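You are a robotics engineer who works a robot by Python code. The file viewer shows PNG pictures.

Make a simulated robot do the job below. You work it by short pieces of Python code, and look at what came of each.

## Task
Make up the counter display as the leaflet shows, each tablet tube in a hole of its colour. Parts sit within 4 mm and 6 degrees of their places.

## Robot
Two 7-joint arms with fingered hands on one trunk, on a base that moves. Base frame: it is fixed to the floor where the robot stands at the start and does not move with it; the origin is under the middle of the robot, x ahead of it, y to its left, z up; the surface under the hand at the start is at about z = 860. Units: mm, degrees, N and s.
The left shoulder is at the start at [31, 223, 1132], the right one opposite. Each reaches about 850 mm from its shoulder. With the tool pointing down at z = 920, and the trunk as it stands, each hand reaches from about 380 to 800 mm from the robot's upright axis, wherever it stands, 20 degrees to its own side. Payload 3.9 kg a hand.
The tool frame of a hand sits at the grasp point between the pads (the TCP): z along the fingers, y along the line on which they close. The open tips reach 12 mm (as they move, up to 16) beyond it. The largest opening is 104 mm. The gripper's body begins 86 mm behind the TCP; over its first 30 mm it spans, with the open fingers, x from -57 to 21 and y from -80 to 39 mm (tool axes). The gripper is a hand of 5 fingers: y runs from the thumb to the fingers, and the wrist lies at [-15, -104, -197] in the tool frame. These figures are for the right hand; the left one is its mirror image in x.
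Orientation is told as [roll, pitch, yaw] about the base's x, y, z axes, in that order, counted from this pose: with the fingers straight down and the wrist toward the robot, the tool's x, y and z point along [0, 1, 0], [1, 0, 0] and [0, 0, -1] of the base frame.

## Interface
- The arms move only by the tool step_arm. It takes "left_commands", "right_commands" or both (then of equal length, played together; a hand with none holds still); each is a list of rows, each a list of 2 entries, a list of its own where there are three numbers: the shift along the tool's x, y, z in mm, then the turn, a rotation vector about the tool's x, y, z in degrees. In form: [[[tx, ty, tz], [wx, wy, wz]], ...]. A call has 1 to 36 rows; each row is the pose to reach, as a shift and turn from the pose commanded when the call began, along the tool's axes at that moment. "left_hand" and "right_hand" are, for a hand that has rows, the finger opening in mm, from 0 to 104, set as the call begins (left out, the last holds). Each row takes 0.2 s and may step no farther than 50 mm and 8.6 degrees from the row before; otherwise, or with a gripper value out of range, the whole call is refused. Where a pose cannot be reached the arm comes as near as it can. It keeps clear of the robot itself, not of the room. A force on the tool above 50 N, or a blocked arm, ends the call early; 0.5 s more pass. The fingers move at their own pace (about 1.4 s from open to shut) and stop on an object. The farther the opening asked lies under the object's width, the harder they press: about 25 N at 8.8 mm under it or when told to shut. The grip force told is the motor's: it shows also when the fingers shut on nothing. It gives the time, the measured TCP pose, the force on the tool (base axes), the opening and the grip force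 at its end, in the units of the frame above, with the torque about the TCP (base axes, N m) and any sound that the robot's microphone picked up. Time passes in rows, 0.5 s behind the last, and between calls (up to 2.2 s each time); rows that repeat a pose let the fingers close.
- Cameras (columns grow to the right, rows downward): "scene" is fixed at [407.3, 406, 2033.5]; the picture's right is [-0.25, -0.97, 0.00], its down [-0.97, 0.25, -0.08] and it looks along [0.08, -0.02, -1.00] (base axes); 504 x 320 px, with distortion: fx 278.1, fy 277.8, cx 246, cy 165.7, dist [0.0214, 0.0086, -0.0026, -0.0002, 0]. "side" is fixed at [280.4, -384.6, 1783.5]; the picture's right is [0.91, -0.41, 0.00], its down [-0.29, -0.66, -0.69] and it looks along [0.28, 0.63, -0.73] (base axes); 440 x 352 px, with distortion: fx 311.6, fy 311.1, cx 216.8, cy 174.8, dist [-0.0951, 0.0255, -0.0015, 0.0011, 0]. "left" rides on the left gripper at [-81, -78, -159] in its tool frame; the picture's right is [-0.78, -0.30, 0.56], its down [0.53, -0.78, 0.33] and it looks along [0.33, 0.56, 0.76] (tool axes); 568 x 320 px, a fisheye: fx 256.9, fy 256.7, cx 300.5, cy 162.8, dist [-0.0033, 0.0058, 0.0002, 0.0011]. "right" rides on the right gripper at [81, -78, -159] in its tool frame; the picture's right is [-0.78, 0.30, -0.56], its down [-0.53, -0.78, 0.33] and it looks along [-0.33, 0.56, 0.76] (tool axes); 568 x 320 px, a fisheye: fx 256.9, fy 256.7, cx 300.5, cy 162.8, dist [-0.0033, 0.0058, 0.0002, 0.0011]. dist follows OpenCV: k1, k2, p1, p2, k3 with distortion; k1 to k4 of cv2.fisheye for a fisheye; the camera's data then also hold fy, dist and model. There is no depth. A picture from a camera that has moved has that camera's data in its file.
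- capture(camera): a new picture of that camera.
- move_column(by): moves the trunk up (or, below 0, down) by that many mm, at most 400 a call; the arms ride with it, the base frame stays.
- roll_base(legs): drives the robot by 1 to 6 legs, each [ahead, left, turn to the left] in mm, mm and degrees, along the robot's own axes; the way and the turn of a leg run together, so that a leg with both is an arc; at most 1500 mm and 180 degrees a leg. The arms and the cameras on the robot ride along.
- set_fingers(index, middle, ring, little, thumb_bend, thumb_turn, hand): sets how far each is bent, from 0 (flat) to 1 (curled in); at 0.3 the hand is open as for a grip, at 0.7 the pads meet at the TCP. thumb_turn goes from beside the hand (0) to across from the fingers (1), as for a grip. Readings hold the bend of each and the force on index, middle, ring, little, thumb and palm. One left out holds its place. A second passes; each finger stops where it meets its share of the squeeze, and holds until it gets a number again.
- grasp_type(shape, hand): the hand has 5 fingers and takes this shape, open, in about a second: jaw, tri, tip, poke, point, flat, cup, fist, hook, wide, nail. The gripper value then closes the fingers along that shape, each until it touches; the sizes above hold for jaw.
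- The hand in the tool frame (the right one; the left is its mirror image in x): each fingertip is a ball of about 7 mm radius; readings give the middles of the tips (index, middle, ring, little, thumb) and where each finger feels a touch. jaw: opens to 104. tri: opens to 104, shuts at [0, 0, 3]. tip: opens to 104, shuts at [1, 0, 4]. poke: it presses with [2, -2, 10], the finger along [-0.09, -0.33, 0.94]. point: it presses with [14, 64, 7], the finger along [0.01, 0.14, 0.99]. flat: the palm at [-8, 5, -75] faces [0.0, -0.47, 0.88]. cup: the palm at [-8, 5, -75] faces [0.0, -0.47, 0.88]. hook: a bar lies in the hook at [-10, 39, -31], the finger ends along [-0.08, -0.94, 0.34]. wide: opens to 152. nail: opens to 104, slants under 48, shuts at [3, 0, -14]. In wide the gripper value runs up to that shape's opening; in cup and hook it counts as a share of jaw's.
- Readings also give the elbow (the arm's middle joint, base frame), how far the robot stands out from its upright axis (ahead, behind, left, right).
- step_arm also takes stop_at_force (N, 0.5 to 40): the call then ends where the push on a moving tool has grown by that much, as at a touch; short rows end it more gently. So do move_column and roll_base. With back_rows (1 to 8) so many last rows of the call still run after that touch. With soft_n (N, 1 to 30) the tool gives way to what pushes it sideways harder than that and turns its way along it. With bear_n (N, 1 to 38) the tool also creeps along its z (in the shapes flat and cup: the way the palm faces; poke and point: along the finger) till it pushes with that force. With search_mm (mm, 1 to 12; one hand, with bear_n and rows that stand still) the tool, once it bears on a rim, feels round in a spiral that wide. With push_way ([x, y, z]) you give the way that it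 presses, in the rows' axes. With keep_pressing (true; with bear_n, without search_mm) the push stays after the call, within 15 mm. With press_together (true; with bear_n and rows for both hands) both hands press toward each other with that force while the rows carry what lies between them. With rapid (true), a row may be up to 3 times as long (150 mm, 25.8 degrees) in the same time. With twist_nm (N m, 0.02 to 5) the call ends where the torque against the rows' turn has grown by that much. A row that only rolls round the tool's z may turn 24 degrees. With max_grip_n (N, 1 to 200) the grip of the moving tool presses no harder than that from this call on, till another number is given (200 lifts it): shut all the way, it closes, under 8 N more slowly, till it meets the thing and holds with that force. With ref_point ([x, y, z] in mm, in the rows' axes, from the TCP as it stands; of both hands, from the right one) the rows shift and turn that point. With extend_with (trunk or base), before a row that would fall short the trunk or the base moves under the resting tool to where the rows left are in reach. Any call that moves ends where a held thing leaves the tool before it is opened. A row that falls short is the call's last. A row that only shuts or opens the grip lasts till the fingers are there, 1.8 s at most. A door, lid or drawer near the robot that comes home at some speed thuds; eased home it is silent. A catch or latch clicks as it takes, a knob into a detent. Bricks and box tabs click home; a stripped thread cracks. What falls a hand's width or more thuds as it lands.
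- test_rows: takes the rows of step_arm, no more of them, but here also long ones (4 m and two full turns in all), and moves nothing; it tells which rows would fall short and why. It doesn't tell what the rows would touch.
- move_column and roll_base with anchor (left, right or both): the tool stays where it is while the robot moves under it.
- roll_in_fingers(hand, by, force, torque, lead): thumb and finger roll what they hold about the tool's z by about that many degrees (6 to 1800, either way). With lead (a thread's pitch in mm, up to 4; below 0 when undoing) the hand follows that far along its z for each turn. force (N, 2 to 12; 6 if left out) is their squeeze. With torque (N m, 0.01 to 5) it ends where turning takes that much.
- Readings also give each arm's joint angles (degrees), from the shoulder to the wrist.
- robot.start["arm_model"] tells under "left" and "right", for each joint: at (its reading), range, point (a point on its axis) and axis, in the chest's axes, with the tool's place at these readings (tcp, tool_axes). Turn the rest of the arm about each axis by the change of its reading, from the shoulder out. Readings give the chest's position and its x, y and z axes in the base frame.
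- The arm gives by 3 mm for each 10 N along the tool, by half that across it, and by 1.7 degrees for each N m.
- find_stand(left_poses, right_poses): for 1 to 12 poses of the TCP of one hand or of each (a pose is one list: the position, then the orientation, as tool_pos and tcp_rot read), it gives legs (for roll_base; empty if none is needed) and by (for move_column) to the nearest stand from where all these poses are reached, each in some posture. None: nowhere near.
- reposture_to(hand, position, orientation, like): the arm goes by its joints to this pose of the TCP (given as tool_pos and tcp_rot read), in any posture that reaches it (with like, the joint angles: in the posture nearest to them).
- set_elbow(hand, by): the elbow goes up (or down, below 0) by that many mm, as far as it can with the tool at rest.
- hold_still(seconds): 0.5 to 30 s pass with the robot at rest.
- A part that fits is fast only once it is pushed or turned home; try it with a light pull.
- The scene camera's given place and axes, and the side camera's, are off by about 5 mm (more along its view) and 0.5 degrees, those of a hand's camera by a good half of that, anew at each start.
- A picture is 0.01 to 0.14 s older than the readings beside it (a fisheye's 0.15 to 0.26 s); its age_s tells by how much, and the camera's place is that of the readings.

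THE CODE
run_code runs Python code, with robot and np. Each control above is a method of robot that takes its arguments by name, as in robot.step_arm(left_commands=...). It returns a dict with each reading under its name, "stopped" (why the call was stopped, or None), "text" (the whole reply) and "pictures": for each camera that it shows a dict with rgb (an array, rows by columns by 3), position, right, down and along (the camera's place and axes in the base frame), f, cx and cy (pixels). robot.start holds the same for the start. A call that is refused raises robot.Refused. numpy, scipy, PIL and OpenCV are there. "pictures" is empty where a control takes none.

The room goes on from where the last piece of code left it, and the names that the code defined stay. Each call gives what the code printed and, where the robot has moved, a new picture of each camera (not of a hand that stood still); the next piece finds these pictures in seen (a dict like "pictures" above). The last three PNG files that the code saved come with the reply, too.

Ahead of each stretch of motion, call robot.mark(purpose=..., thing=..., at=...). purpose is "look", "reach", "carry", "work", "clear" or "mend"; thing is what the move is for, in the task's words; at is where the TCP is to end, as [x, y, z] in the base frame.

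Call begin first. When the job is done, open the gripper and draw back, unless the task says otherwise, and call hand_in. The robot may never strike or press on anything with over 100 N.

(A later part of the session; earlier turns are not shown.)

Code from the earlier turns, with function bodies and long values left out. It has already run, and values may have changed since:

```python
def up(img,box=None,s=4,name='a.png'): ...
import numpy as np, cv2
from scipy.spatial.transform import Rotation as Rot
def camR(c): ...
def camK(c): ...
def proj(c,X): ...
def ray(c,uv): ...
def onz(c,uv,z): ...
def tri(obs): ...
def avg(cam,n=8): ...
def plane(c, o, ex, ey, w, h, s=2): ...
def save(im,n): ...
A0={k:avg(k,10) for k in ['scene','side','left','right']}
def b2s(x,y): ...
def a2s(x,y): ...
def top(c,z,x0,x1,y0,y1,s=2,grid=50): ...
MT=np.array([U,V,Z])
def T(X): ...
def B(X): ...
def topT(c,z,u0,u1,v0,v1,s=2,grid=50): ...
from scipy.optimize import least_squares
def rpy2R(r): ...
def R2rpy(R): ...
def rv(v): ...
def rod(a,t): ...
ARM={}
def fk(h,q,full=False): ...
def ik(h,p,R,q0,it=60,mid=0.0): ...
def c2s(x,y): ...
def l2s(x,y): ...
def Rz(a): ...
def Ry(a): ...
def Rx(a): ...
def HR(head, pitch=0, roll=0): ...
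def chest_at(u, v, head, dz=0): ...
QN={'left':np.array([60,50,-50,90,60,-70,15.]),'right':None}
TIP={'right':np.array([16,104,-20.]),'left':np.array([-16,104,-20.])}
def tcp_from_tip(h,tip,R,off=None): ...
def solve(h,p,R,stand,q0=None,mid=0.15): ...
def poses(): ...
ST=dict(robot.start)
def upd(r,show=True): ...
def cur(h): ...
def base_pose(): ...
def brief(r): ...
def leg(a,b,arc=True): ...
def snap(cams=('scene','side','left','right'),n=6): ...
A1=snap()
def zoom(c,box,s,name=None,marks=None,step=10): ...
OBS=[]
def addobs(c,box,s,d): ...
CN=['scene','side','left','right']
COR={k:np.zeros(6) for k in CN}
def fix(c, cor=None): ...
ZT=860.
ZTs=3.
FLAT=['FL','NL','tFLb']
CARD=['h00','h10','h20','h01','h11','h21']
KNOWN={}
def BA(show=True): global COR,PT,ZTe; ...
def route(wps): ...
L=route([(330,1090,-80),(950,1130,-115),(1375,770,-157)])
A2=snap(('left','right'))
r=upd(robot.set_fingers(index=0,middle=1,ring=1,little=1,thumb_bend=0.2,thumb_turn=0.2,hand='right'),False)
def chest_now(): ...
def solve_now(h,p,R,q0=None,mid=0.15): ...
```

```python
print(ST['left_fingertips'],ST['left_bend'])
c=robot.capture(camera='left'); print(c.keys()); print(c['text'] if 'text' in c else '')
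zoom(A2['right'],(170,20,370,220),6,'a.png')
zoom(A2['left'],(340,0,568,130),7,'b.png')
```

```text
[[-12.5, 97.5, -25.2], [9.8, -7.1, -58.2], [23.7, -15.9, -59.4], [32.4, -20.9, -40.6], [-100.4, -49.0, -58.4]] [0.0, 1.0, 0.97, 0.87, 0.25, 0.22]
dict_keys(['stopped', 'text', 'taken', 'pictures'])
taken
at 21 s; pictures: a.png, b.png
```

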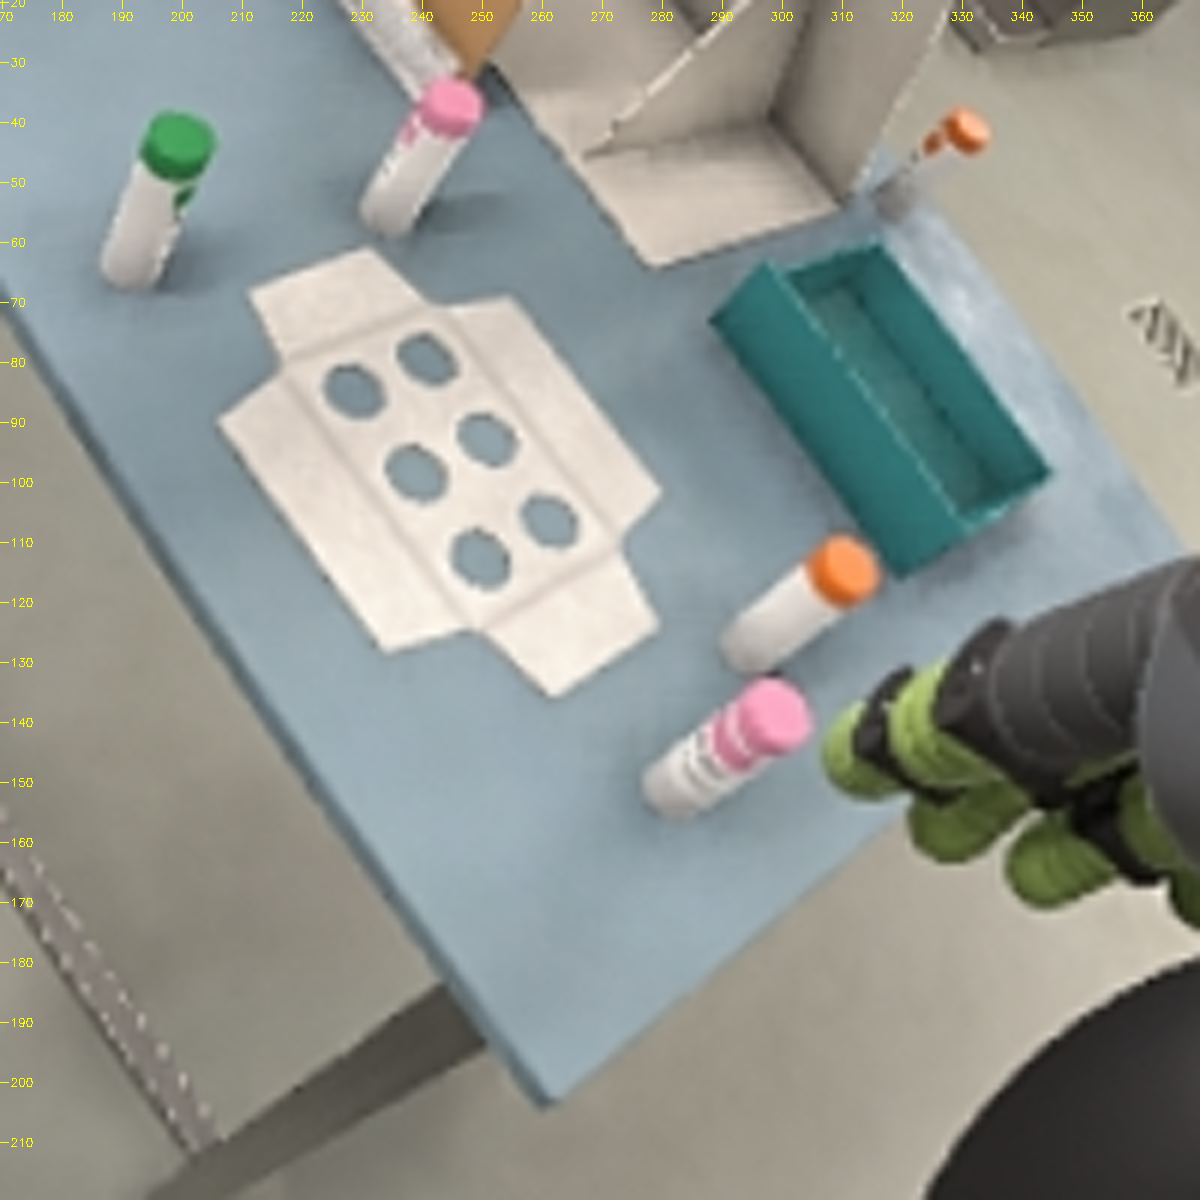

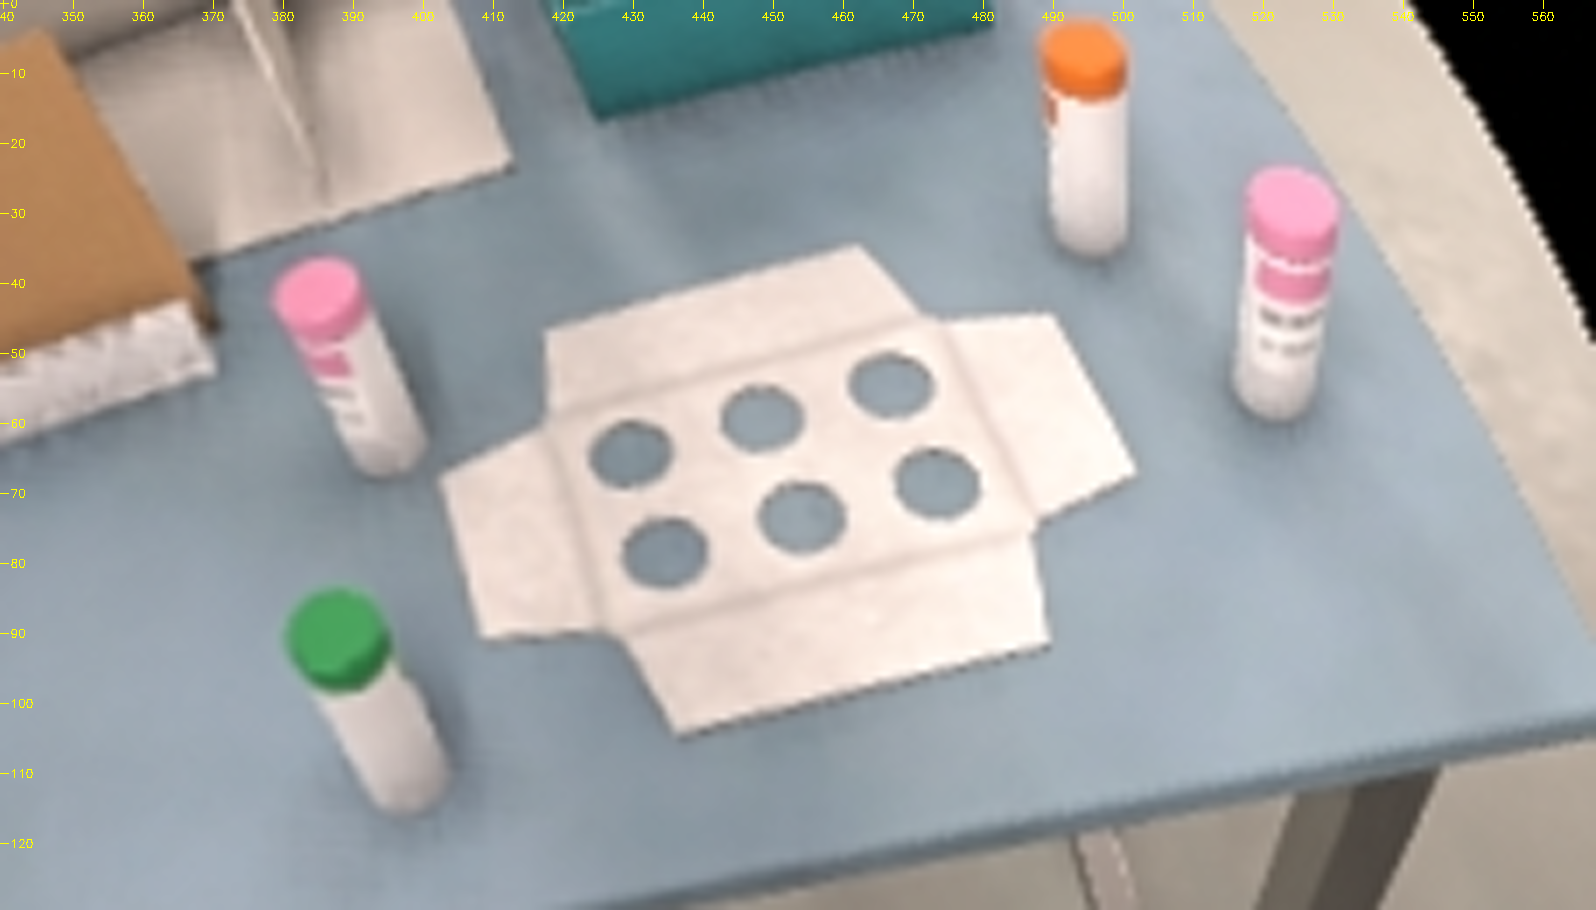

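```python
addobs(A2['right'],(170,20),6,dict(FL=(546,1096),h00=(480,559),h10=(415,473),h20=(353,391),h01=(549,521),h11=(486,439),h21=(427,360),L1p=(388,654),L1m=(215,421),L2p=(663,492),L2m=(511,295),S2p=(246,291),S2m=(372,246),S1p=(553,698),S1m=(661,627),tBL=(961,518),tBR=(769,261),tFR=(881,243),tFL=(1053,474),pink1=(778,711),orange1=(848,567),green1=(179,138),pink2=(455,101),orange2=(968,128),mbase=(653,269),tBLb=(903,579),tBRb=(709,320)))
addobs(A2['left'],(340,0),7,dict(h00=(937,484),h10=(802,517),h20=(665,553),h01=(891,384),h11=(762,418),h21=(630,454),L1p=(1051,645),L1m=(678,737),L2p=(860,243),L2m=(544,331),S2p=(481,640),S2m=(438,477),S1p=(1138,473),S1m=(1053,313),pink1=(1291,199),orange1=(1083,47),green1=(336,630),pink2=(318,289),mbase=(515,167),tBRb=(600,122),tBLb=(994,29)))
FLAT+=['tBLb','tBRb']
BA()
for n in PT: print(n,PT[n].round(1),end='; ')
from scipy.spatial.transform import Slerp
CMD={}
def sync(h=None):
    for k in ([h] if h else ['left','right']): CMD[k]=cur(k)
sync()
def dense(keys,blend=25,ds=2.):
    # keys: list of (p,R). polyline in pose space with rounded corners
    P=np.array([k[0] for k in keys],float); Rs=Rot.from_matrix(np.array([k[1] for k in keys]))
    seg=[max(np.linalg.norm(P[i+1]-P[i]),np.degrees((Rs[i+1]*Rs[i].inv()).magnitude())*5.5,1e-3) for i in range(len(P)-1)]
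    s=np.r_[0,np.cumsum(seg)]; n=max(int(s[-1]/min(ds,s[-1]/40)),2); t=np.linspace(0,s[-1],n+1)
    p=np.stack([np.interp(t,s,P[:,i]) for i in range(3)],1); q=Slerp(s,Rs)(t).as_quat()
    for i in range(1,len(q)):
        if q[i]@q[i-1]<0:q[i]*=-1
    w=int(blend/(t[1]-t[0]))
    if w>0 and len(keys)>2:
        X=np.c_[p,q];Y=X.copy()
        for i in range(len(X)):
            k=min(w,i,len(X)-1-i);Y[i]=X[i-k:i+k+1].mean(0)
        p,q=Y[:,:3],Y[:,3:]
    return t,p,Rot.from_quat(q)
def sample(D,n,ease=True):
    t,p,R=D; x=(np.arange(n)+1)/n
    if ease and n>3:
        v=np.minimum(1,np.minimum((np.arange(n)+.7)/2.2,(n-np.arange(n)-.5)/2.2)); x=np.cumsum(v)/v.sum()
    x=np.minimum(x,1)*t[-1]; sl=Slerp(t,R)
    return [(np.array([np.interp(a,t,p[:,i]) for i in range(3)]),sl(min(a,t[-1])).as_matrix()) for a in x]
def torows(h,poses_):
    p0,Rr=CMD[h]
    return [[(Rr.T@(p-p0)).round(2).tolist(),Rot.from_matrix(Rr.T@R).as_rotvec(degrees=True).round(3).tolist()] for p,R in poses_]
def plan(left=None,right=None,step=42,blend=25,ease=True,n=None):
    D={h:dense([CMD[h]]+[(np.array(p,float),R) for p,R in k],blend) for h,k in(('left',left),('right',right)) if k}
    if n is None: n=max(int(np.ceil(d[0][-1]/step+(2.3 if ease else 0))) for d in D.values())
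    return {h:sample(d,n,ease) for h,d in D.items()}
def test(pl):
    n=len(next(iter(pl.values())))
    r=robot.test_rows(**{h+'_commands':torows(h,v if n<=36 else v[1::2]+v[-1:]) for h,v in pl.items()}); print(n,'rows:',r['text'])
def run(pl,show=True,hold=0,**kw):
    pl={h:v+[v[-1]]*hold for h,v in pl.items()}
    n=len(next(iter(pl.values())))
    for i in range(0,n,36):
        r=robot.step_arm(**{h+'_commands':torows(h,v[i:i+36]) for h,v in pl.items()},**kw); upd(r,False)
        for h,v in pl.items():
            CMD[h]=v[i:i+36][-1]
            if r['stopped'] or 'bear_n' in kw or 'soft_n' in kw: sync(h)
        if r['stopped']: break
    if show: print(brief(r))
    return r
def tipk(h,tip,R,off=None): return (tcp_from_tip(h,tip,R,off),R)
def tipnow(h,i=0):
    p,R=cur(h); return p+R@np.array(ST[h+'_fingertips'][i])
def mark(purpose,thing,p): robot.mark(purpose=purpose,thing=thing,at=B(p).round().tolist())
def rpyB(R): return R2rpy(MT.T@R).round(2).tolist()
TIP['left']=np.array([-12.5,97.5,-25.2]);TIP['right']=TIP['left']*[-1,1,1]
H=np.array([PT[n] for n in CARD]);C0=H.mean(0);print('\ncentre',C0)
for hd,pt in [(200,20),(200,25),(200,30),(210,28)]:
    print(hd,pt); test(plan(left=[tipk('left',[830,330,960],HR(hd,pt)),tipk('left',[813,328,868],HR(hd,pt))]))
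```

```text
{'scene': [-1.51, -1.15, -1.49, -0.03, 0.02, -0.25], 'side': [1.6, -6.41, 0.89, 0.05, 0.22, -0.24], 'left': [1.81, 2.76, -3.64, 0.0, -0.11, 0.06], 'right': [-0.36, 4.51, -1.59, -0.11, 0.29, 0.04]} table z 860.2
rms px [('right', 0.41), ('left', 0.27), ('scene', 0.26), ('scene', 0.21), ('side', 0.28), ('left', 0.28), ('right', 0.45), ('left', 0.16)]
FL [962.8 621.6 859.5]; L1m [908.  290.  860.8]; L1p [903.  425.  861.1]; L2m [712.9 283.4 861.2]; L2p [708.6 418.1 861.4]; NL [313.1 628.8 859.9]; S1m [764.2 478.6 861.2]; S1p [843.1 481.3 861.3]; S2m [772.8 228.3 862.5]; S2p [851.7 230.2 861.2]; cBL [705.6 -92.2 862. ]; cBR [ 696.4 -511.4  861.2]; cTL [ 855.1  -93.6 1123.4]; green1 [899.9 194.9 949.8]; green2 [ 541.6 -188.   951.2]; h00 [830.6 407.  861.4]; h01 [782.5 405.5 861.6]; h10 [832.4 354.8 861.4]; h11 [784.1 353.2 861.3]; h20 [834.3 302.8 861.5]; h21 [785.7 301.  861.3]; hdrL [ 656.9  153.5 1030.2]; hdrR [ 655.3   -0.5 1031.4]; mBL [416.2 296.8 865.6]; mTL [ 568.   295.7 1125.7]; mTR [ 565.1 -125.5 1125. ]; mbase [610.7 295.2 861.6]; orange1 [726.3 510.8 950.4]; orange2 [365.7 301.1 949.6]; pink1 [817.3 547.1 951.1]; pink2 [750.7 211.5 950.1]; tBL [595.8 523.5 917.1]; tBLb [595.7 524.7 860.1]; tBR [594.1 337.6 918.5]; tBRb [596.1 337.9 860.2]; tFL [459.6 524.4 898.6]; tFLb [457.5 524.4 860.2]; tFR [457.6 334.1 892.3]; tiBR [577.3 345.5 860.2]; 
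centre [808.25417963 354.05661854 861.38940668]
200 20
15 rows: every row is in reach
left fingertips at the last pose, as now bent (base frame): [[663.0, 575.0, 868.0], [744.0, 612.0, 934.0], [758.0, 606.0, 938.0], [772.0, 607.0, 922.0], [705.0, 723.0, 949.0]]
200 25
15 rows: every row is in reach
left fingertips at the last pose, as now bent (base frame): [[663.0, 575.0, 868.0], [739.0, 609.0, 942.0], [753.0, 602.0, 946.0], [768.0, 604.0, 931.0], [699.0, 718.0, 959.0]]
200 30
15 rows: every row is in reach
left fingertips at the last pose, as now bent (base frame): [[663.0, 575.0, 868.0], [734.0, 604.0, 948.0], [747.0, 598.0, 953.0], [763.0, 600.0, 939.0], [693.0, 713.0, 969.0]]
210 28
15 rows: every row is in reach
left fingertips at the last pose, as now bent (base frame): [[663.0, 575.0, 868.0], [729.0, 618.0, 946.0], [744.0, 614.0, 950.0], [759.0, 619.0, 936.0], [670.0, 719.0, 965.0]]
at 21 s; pictures: scene, side
```

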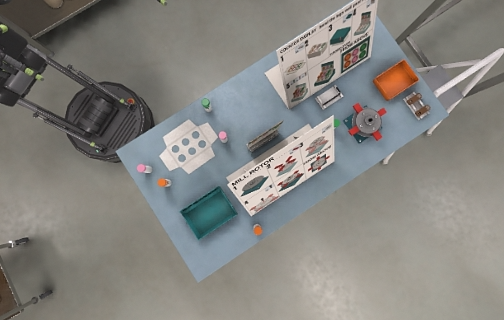

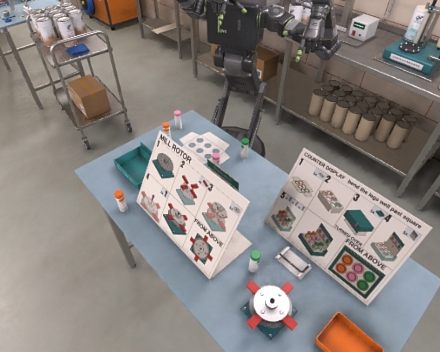

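```python
Rr=HR(262,-5); pr=np.array([930,900,1080.])
q,e,er,m,pts=solve_now('right',pr,Rr); print(q.round(),e,er,m)
mark('reach','leg of the insert',[870,850,920])
r=upd(robot.reposture_to(hand='right',position=B(pr).round(1).tolist(),orientation=rpyB(Rr),like=q.round(1).tolist()))
sync()
print(r['left_fingertips'],r['right_fingertips'])
```

```text
[ 48.  86. -33. 115. 114. -67. -31.] 0.0008528579347887606 0.00026071753041696793 29.114366898744905
t=26.6 stopped=None base=[1403.4  760.8 -155.6]
left p=[1199.5  177.7 1228.3] hpr=[-155.5    0.    -0.1] F=[-0.3  0.6  0.3] w=158.8 ff=[0.0, 0.1, 0.0, 0.0, 0.0, 0.1] q=[  73.   63.  -16.   96.   69. -112.   14.]
right p=[ 928.8  900.5 1080.7] hpr=[-98.   -4.8   0.2] F=[-0.5  0.7  0. ] w=158.5 ff=[0.0, 0.1, 0.1, 0.1, 0.0, 0.0] q=[ 54.  86. -39. 114. 115. -68. -31.]

[[-12.7, 97.9, -25.8], [9.8, -7.1, -58.2], [23.8, -8.6, -62.8], [36.4, -10.3, -67.1], [-100.4, -49.0, -58.4]] [[12.7, 96.0, -24.3], [-8.9, -6.5, -58.5], [-24.6, -8.7, -62.9], [-35.8, -9.9, -66.7], [100.4, -49.1, -57.9]]
at 27 s; pictures: scene, right, side
```

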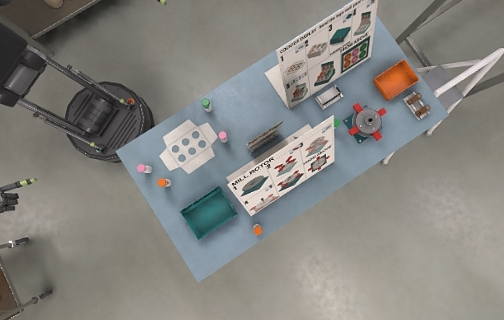

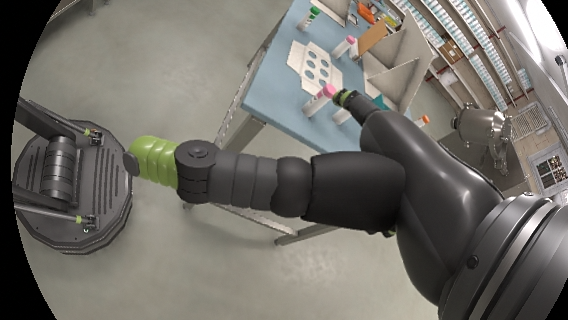

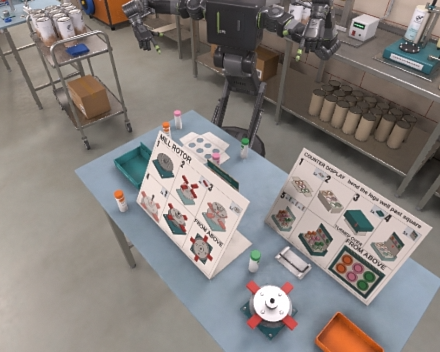

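```python
TIP['left']=np.array([-12.6,97.3,-25.2]);TIP['right']=TIP['left']*[-1,1,1]
RH=HR(192,31)
pl=plan(left=[tipk('left',[850,322,990],RH),tipk('left',[809.5,328,880],RH)],right=[tipk('right',[858,745,890],HR(270,-10))],blend=60)
test(pl)
mark('reach','insert of the counter display',pl['left'][-1][0])
r=run(pl)
print(tipnow('left'),tipnow('right'))
A3=snap()
zoom(A3['left'],(200,0,460,200),5,'a.png',[proj(fix(A3['left']),PT[n]) for n in CARD+['L1p','L1m','L2p','L2m','S1p','S1m','S2p','S2m','FL']]+[proj(fix(A3['left']),tipnow('left'))])
zoom(A3['right'],(200,0,420,160),6,'b.png',[proj(fix(A3['right']),PT[n]) for n in CARD+['L1p','L1m','L2p','L2m','S1p','S1m','S2p','S2m','FL']]+[proj(fix(A3['right']),tipnow(h)) for h in TIP])
```

```text
14 rows: left hand would fall short: row 14 (row 14: the arm is stretched; short by 4.0 mm and 0.0 degrees; the last pose is in reach with the trunk moved by -50.0 mm; with extend_with the robot looks for a place from which the rows are in reach)
left fingertips at the last pose, as now bent (base frame): [[657.0, 572.0, 880.0], [731.0, 591.0, 961.0], [738.0, 578.0, 967.0], [743.0, 567.0, 971.0], [705.0, 703.0, 983.0]]
right fingertips at the last pose, as now bent (base frame): [[568.0, 984.0, 890.0], [513.0, 1079.0, 904.0], [497.0, 1076.0, 909.0], [486.0, 1074.0, 912.0], [602.0, 1154.0, 896.0]]
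t=30.7 stopped=None base=[1403.4  760.8 -155.6]
left p=[905.8 335.6 910.9] hpr=[-167.6   30.9    0.3] F=[ 0.   0.1 -0.7] w=157.8 ff=[0.0, 0.1, 0.0, 0.1, 0.1, 0.0] q=[ 85.  -2. -64.   1.  65. -78. -10.]
right p=[845.8 835.5 848.6] hpr=[-90.  -10.1  -0.3] F=[-0.1  0.1 -1.9] w=158.5 ff=[0.0, 0.0, 0.0, 0.0, 0.1, 0.0] q=[ 40.  59. -49.  84. 109. -55. -65.]
left hand out of reach, approached as far as the arm can: row 14 (row 14: joint 4 at its end (1 is at the shoulder); short by 3.0 mm and 0.0 degrees)
left joints allow a turn about the tool's z of: [0.0, 0.0]
right joints allow a turn about the tool's z of: [30.0, -130.0]
[810.26235898 326.54720233 883.66904477] [858.56743218 745.21282297 889.29283879]
at 31 s; pictures: scene, right, left, side, a.png, b.png
```

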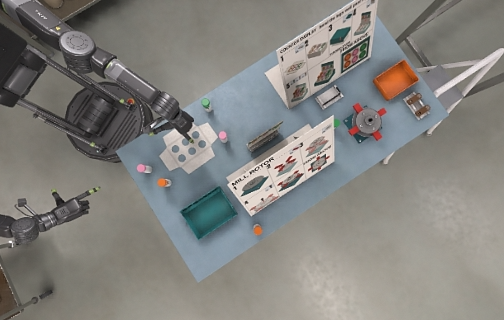

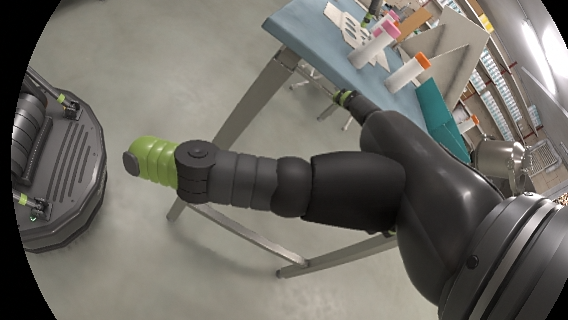

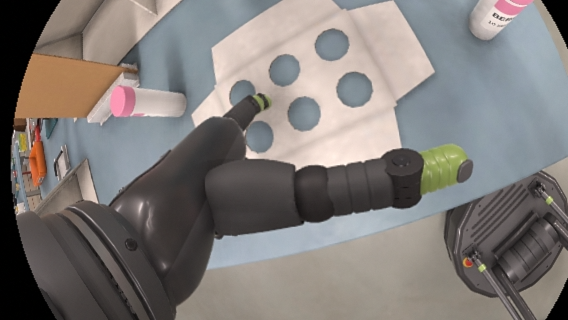

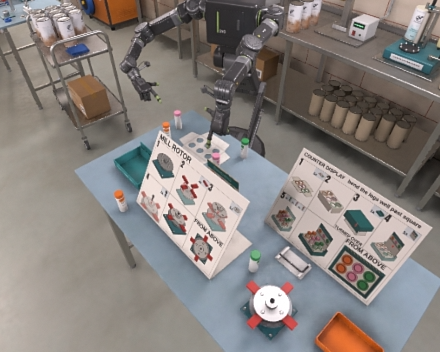

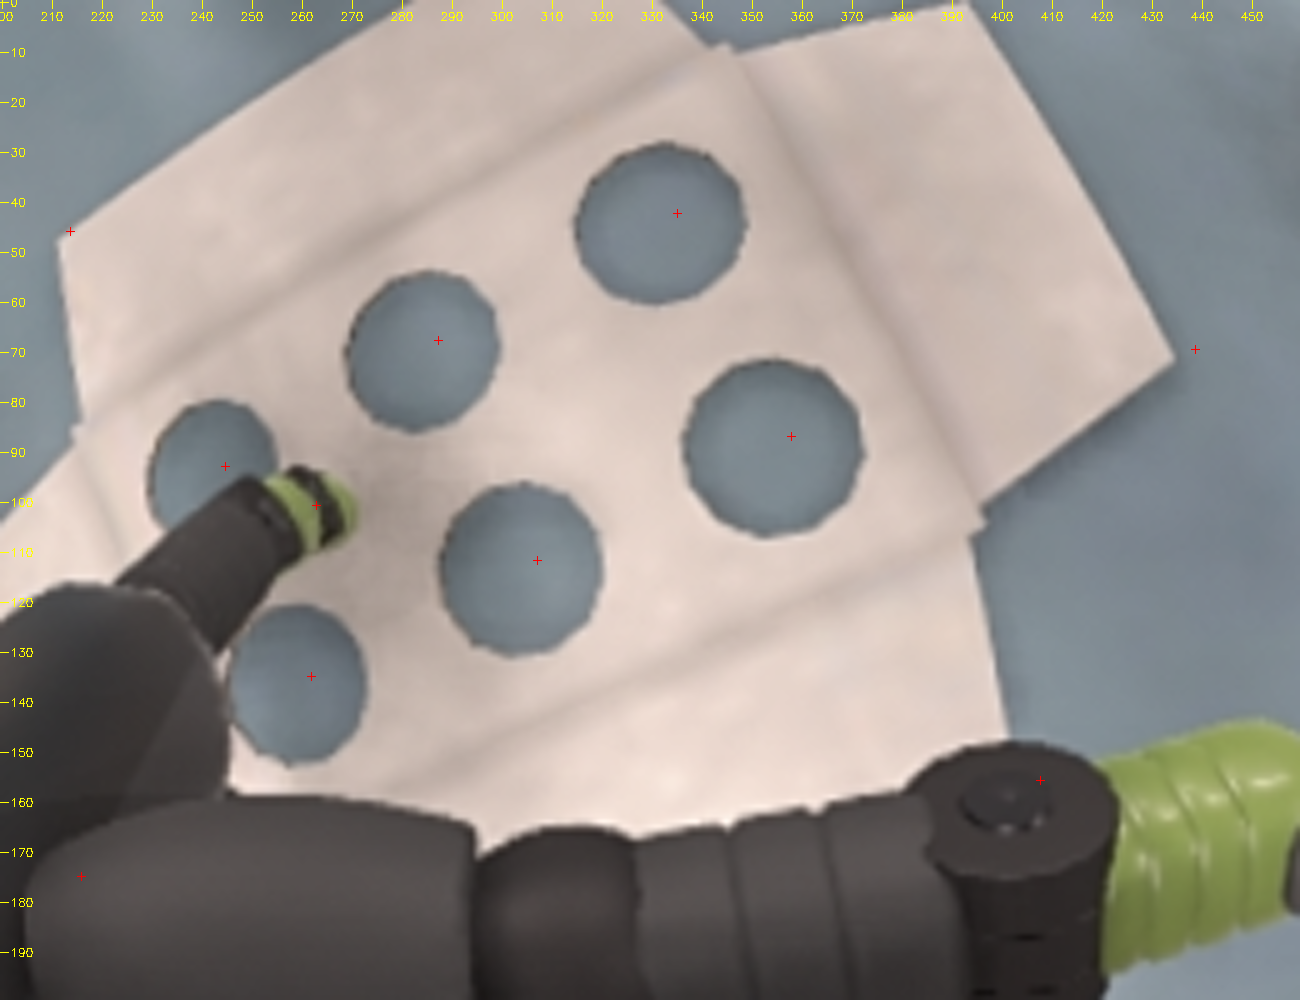

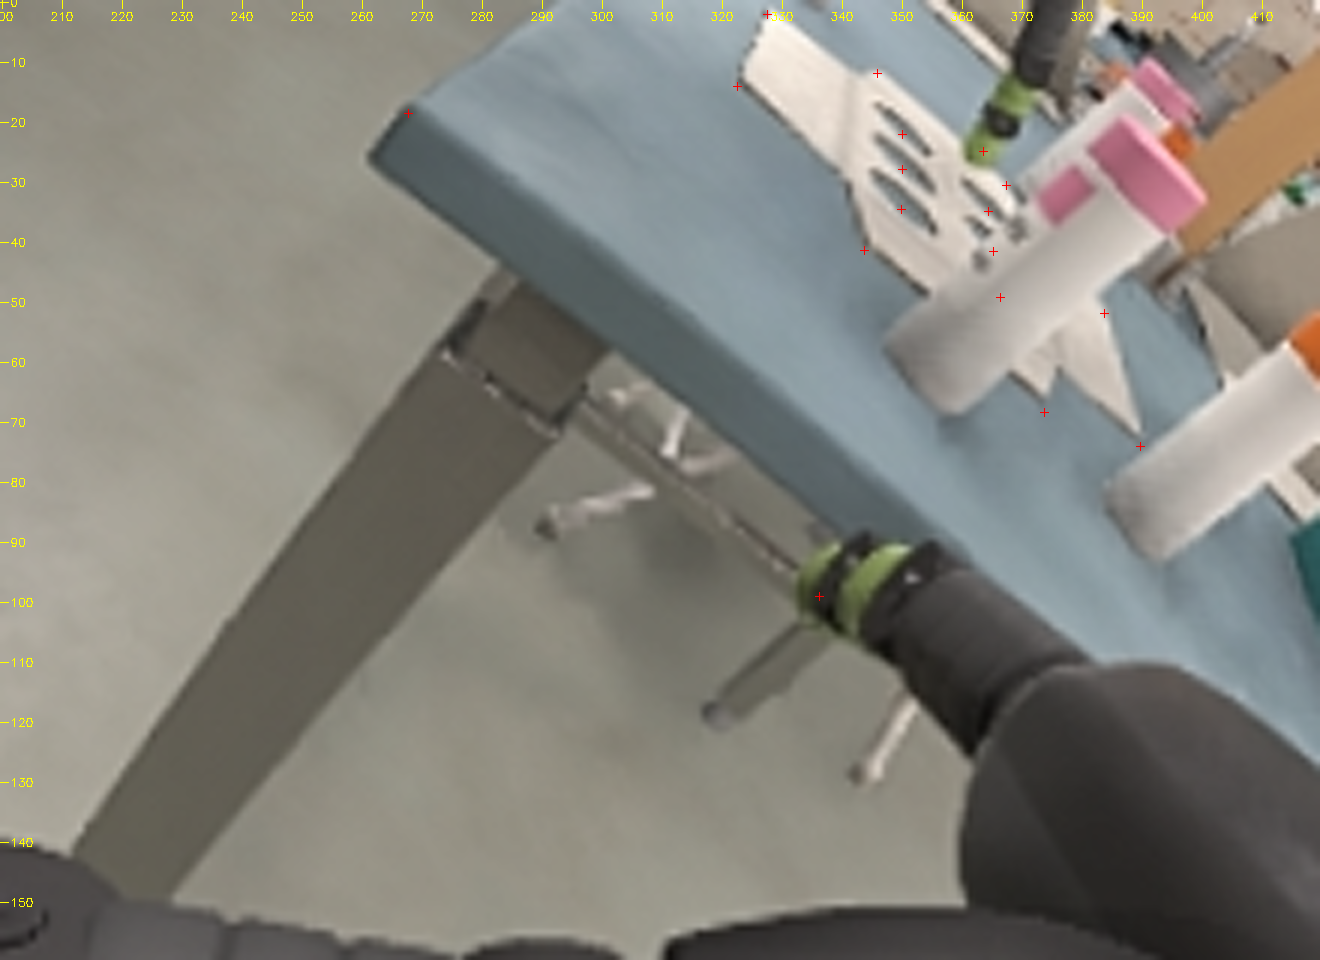

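```python
from scipy import ndimage as ndi
def rect(c,z,u0,u1,v0,v1,s=4):
    return plane(fix(c),[u1,v1,z],[0,-1,0],[-1,0,0],v1-v0,u1-u0,s).copy()
def gridon(im,u0,u1,v0,v1,s,grid=20):
    im=im.copy()
    for x in range(int(np.ceil(u0/grid))*grid,int(u1)+1,grid):
        v=int((u1-x)*s); cv2.putText(im,str(x),(2,v+4),0,.4,(255,255,0),1)
        for y in range(int(np.ceil(v0/grid))*grid,int(v1)+1,grid): cv2.circle(im,(int((v1-y)*s),v),1,(255,0,0),-1)
    for y in range(int(np.ceil(v0/grid))*grid,int(v1)+1,grid):
        u=int((v1-y)*s); cv2.putText(im,str(y),(u-12,12),0,.4,(255,255,0),1)
    return im
def rview(c,z,u0,u1,v0,v1,s=4,grid=20): return gridon(rect(c,z,u0,u1,v0,v1,s),u0,u1,v0,v1,s,grid)
def holes(c,z,u0,u1,v0,v1,s=4):
    im=rect(c,z,u0,u1,v0,v1,s).astype(float); m=(im[...,2]-im[...,0])>0
    m&=im.mean(2)>85
    lab,n=ndi.label(ndi.binary_opening(m,iterations=2));out=[]
    for i in range(1,n+1):
        yy,xx=np.nonzero(lab==i);a=len(yy)/s/s
        if 600<a<1100: out.append((round(u1-yy.mean()/s,1),round(v1-xx.mean()/s,1),round(2*np.sqrt(a/np.pi),1)))
    return out
print(holes(A3['left'],860.6,700,980,200,560))
print(holes(A3['scene'],860.6,700,980,200,560))
save(rview(A3['left'],860.6,700,980,200,600,4),'a.png')
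```

```text
[(np.float64(834.3), np.float64(298.6), np.float64(31.2)), (np.float64(832.6), np.float64(351.0), np.float64(31.2)), (np.float64(831.0), np.float64(403.0), np.float64(31.5)), (np.float64(784.4), np.float64(349.4), np.float64(31.2)), (np.float64(782.8), np.float64(401.4), np.float64(31.4))]
[(np.float64(834.2), np.float64(303.1), np.float64(33.0)), (np.float64(832.3), np.float64(356.2), np.float64(31.1)), (np.float64(830.4), np.float64(407.4), np.float64(32.9)), (np.float64(785.9), np.float64(301.3), np.float64(32.8)), (np.float64(784.2), np.float64(353.6), np.float64(33.1)), (np.float64(782.3), np.float64(405.6), np.float64(33.2))]
at 31 s; pictures: a.png
```

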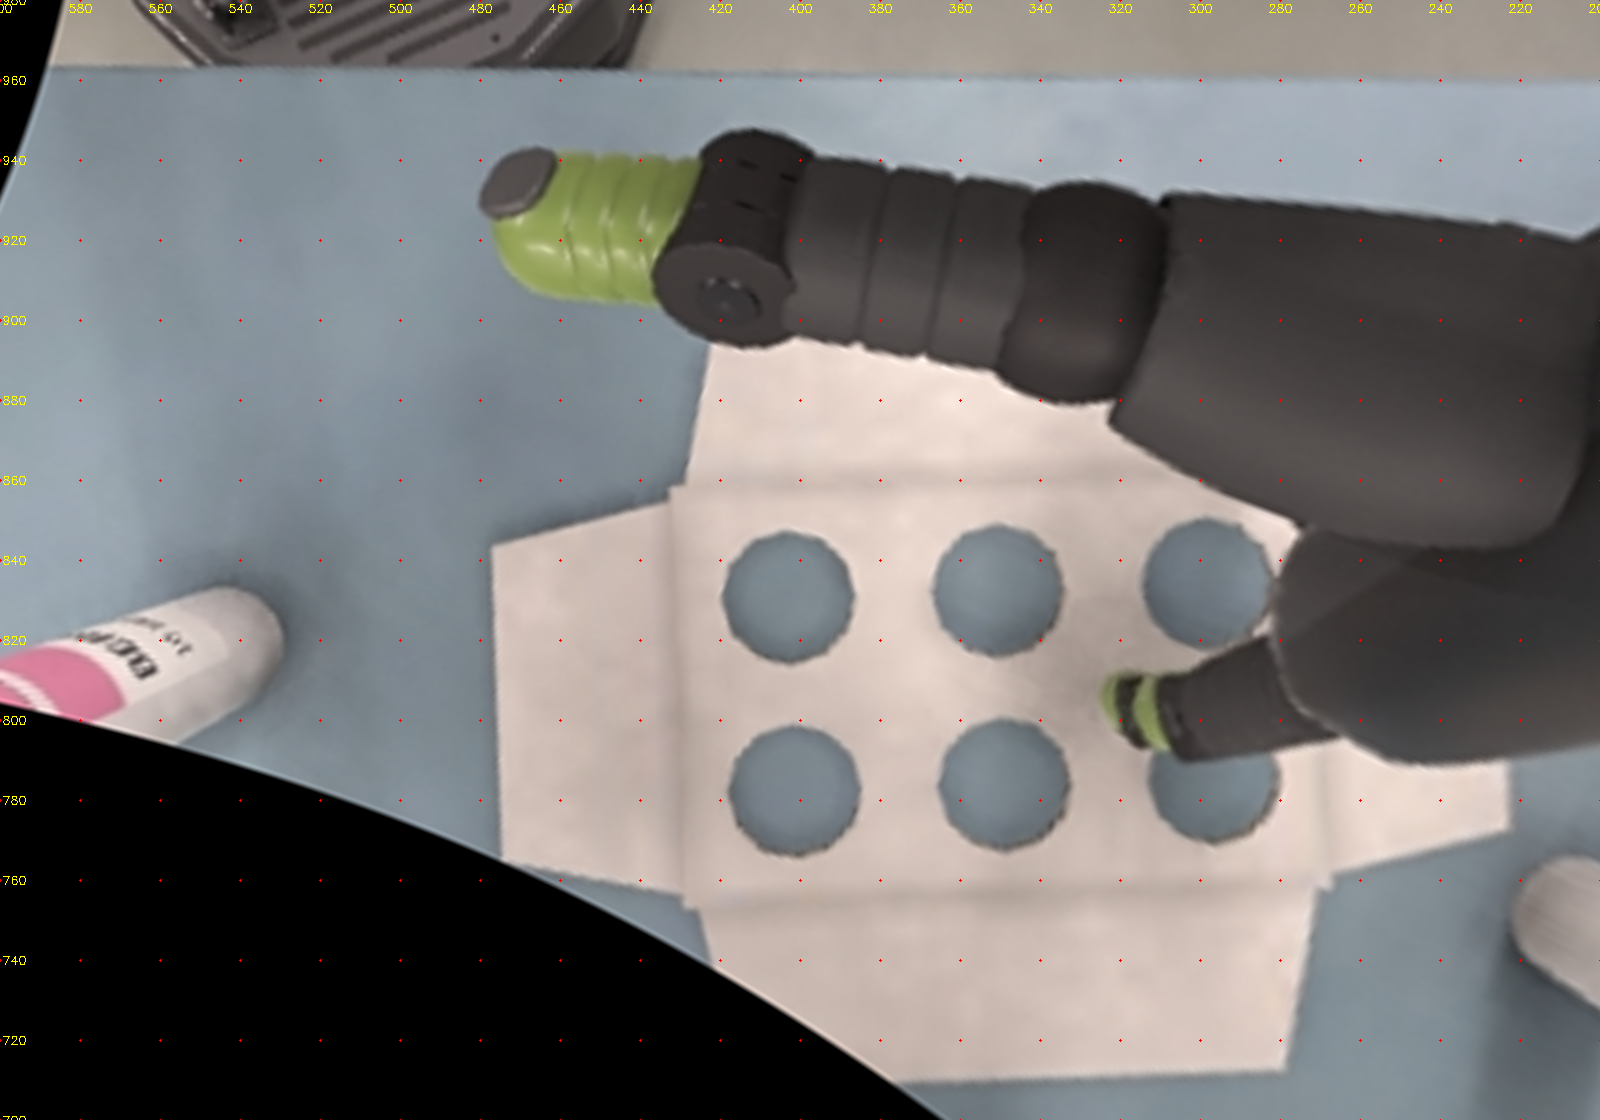

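```python
sync()
RH=HR(192,20)
pl=plan(left=[tipk('left',[797,326,873],RH)],step=20)
ks=[tipk('left',[797,326,z],RH) for z in np.arange(871.5,861,-1.5)]
pl['left']+=ks
test(pl)
mark('reach','insert of the counter display',ks[-3][0])
r=run(pl,stop_at_force=4)
print(tipnow('left'),r['left_fingertips'][0],r['left_bend'])
```

```text
13 rows: every row is in reach
left fingertips at the last pose, as now bent (base frame): [[650.0, 569.0, 862.0], [735.0, 593.0, 928.0], [742.0, 581.0, 933.0], [748.0, 571.0, 937.0], [713.0, 708.0, 943.0]]
t=34.1 stopped=stopped in row 13 (left hand): the force on the tool changed by as much as was asked; the commanded pose now lies on the row's line, as far along as the tool got base=[1403.4  760.8 -155.6]
left p=[899.4 335.7 875. ] hpr=[-168.5   19.5   -0.2] F=[0.3 0.9 1.6] w=159.1 ff=[0.7, 0.1, 0.1, 0.0, 0.0, 0.0] q=[ 70.  16. -58.  44.  56. -74.   8.]
right p=[845.6 835.6 849. ] hpr=[-90.  -10.1  -0.3] F=[0.6 0.3 0.1] w=158.5 ff=[0.1, 0.0, 0.1, 0.0, 0.0, 0.0] q=[ 41.  60. -49.  84. 109. -55. -64.]
left_touch: [[-10.7, 100.4, -20.6], -, -, -, -]
left joints allow a turn about the tool's z of: [20.0, -60.0]
stopped in row 13 (left hand): the force on the tool changed by as much as was asked; the commanded pose now lies on the row's line, as far along as the tool got
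[797.70147703 326.26107643 867.93009231] [-11.2, 98.1, -27.2] [0.0, 1.0, 1.0, 1.0, 0.22, 0.2]
at 34 s; pictures: scene, left, side
```

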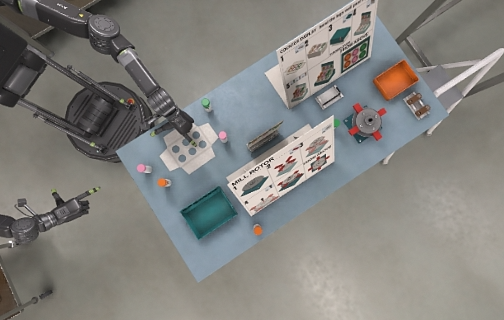

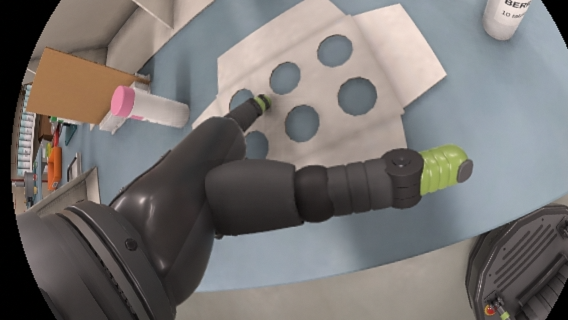

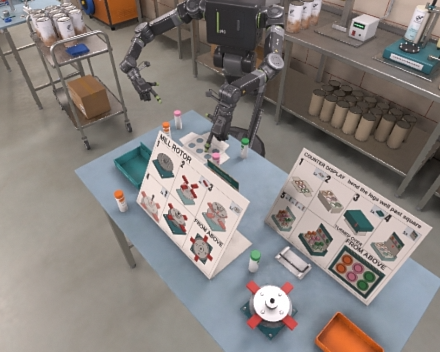

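```python
def down(h): return (CMD[h][1].T@np.array([0,0,-1.])).round(4).tolist()
t0=CMD['left'][0]+CMD['left'][1]@TIP['left']; print(t0)
pl=plan(left=[tipk('left',t0+[100,8,0],HR(190,30)),tipk('left',t0+[135,45,0],HR(188,33))],step=14,blend=30)
pl['left']=[CMD['left']]*3+pl['left']
test(pl)
mark('work','insert: slide it to the table corner',pl['left'][-1][0])
r=run(pl,bear_n=4,push_way=down('left'),keep_pressing=True)
print(tipnow('left'),r['left_fingertips'][0],r['left_bend'])
A4=snap(('scene','left','right'),3)
print(holes(A4['scene'],860.6,800,1080,200,560))
save(rview(A4['left'],860.6,780,1080,240,660,3.5),'a.png')
```

```text
[798.81110392 327.9238935  866.31647291]
16 rows: every row is in reach
left fingertips at the last pose, as now bent (base frame): [[758.0, 653.0, 869.0], [833.0, 667.0, 952.0], [839.0, 654.0, 957.0], [843.0, 643.0, 961.0], [814.0, 781.0, 975.0]]
t=38.0 stopped=None base=[1403.4  760.8 -155.6]
left p=[1029.   373.   899.2] hpr=[-171.7   33.    -0.1] F=[ 1.9 -0.1  1.8] w=162.6 ff=[2.0, 0.1, 0.1, 0.1, 0.0, 0.0] q=[ 63.  31. -57.  78.  61. -97.  21.]
right p=[845.9 835.8 849. ] hpr=[-90.  -10.1  -0.3] F=[0.  0.  1.5] w=158.5 ff=[0.0, 0.0, 0.0, 0.0, 0.1, 0.2] q=[ 41.  59. -49.  84. 109. -55. -65.]
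left_still pressing with: 4
left_touch: [[-3.8, 101.5, -21.8], -, -, -, -]
left joints allow a turn about the tool's z of: [70.0, -110.0]
[933.09827765 363.466861   868.41273774] [-4.4, 97.5, -26.6] [0.0, 1.0, 1.0, 1.0, 0.21, 0.2]
[(np.float64(919.0), np.float64(339.2), np.float64(32.8)), (np.float64(916.8), np.float64(443.7), np.float64(32.8)), (np.float64(917.0), np.float64(391.7), np.float64(31.2))]
at 38 s; pictures: scene, left, side, a.png
```

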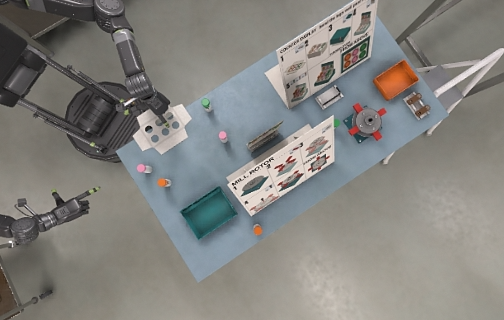

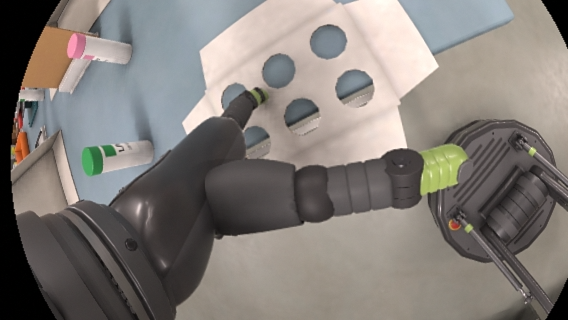

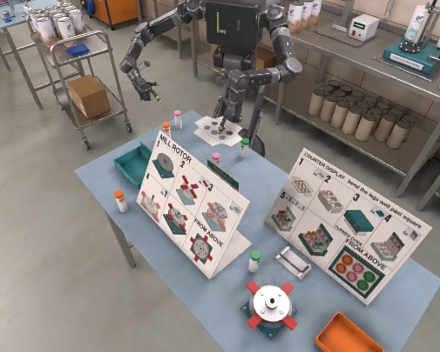

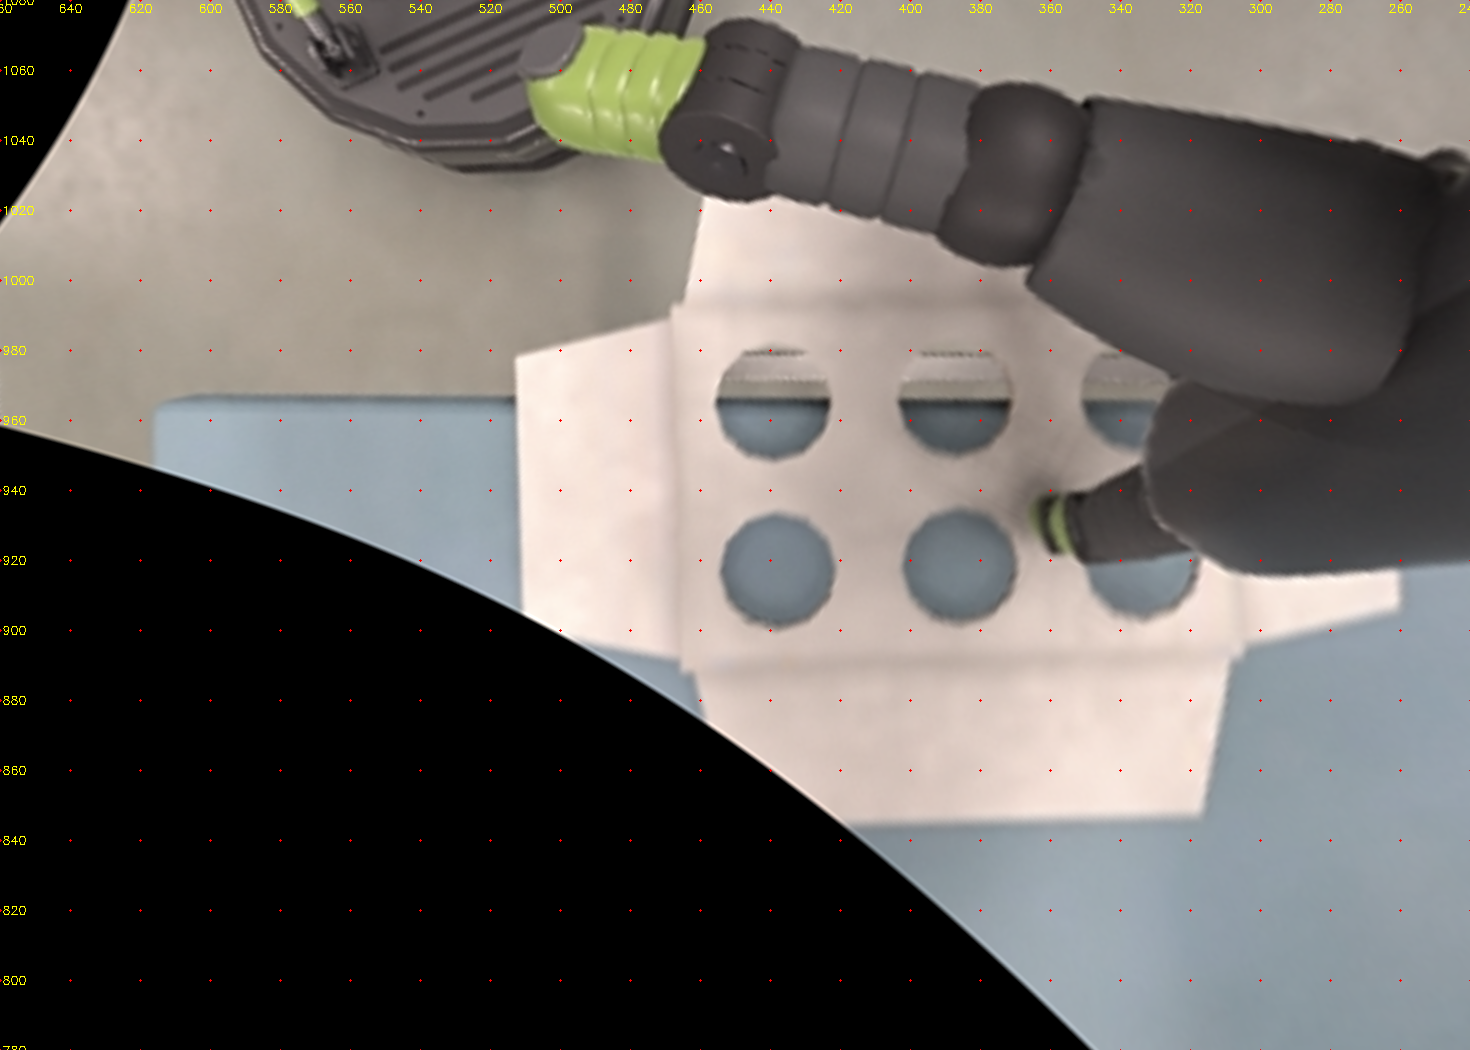

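```python
p0,Rr=CMD['left']
pl=plan(left=[(p0+[2,205,0],HR(188,35))],step=14)
test(pl)
mark('work','insert: slide it to the table corner',pl['left'][-1][0])
r=run(pl,bear_n=4,push_way=down('left'),keep_pressing=True)
print(tipnow('left'),r['left_fingertips'][0],r['left_bend'])
A4=snap(('scene','left','right'),4)
print(holes(A4['scene'],860.6,800,1080,400,760))
save(rview(A4['left'],860.6,800,1080,440,760,3.5),'a.png')
save(np.hstack([rview(A4[k],860.6,800,1080,440,760,2.5) for k in('scene','right')]),'b.png')
```

```text
17 rows: every row is in reach
left fingertips at the last pose, as now bent (base frame): [[694.0, 858.0, 861.0], [766.0, 860.0, 947.0], [771.0, 847.0, 952.0], [775.0, 836.0, 956.0], [747.0, 974.0, 971.0]]
t=42.5 stopped=None base=[1403.4  760.8 -155.6]
left p=[1031.6  577.7  900.6] hpr=[-171.4   34.5    0.3] F=[ 0.8 -2.3  5. ] w=154.5 ff=[5.5, 0.1, 0.0, 0.0, 0.0, 0.1] q=[  60.   13.  -62.   89.   56. -106.   47.]
right p=[846.  835.6 849.1] hpr=[-90.  -10.1  -0.3] F=[0.1 0.4 0.3] w=158.5 ff=[0.1, 0.0, 0.0, 0.0, 0.1, 0.0] q=[ 41.  59. -49.  84. 109. -55. -64.]
left_still pressing with: 4
left_touch: [[-16.6, 102.1, -23.4], -, -, -, -]
left joints allow a turn about the tool's z of: [110.0, -100.0]
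[934.61484333 582.45517869 867.24529946] [-19.1, 97.3, -26.5] [0.0, 1.0, 1.0, 1.0, 0.21, 0.2]
[(np.float64(921.7), np.float64(551.2), np.float64(33.0)), (np.float64(919.1), np.float64(604.3), np.float64(30.4))]
at 43 s; pictures: scene, left, side, a.png, b.png
```

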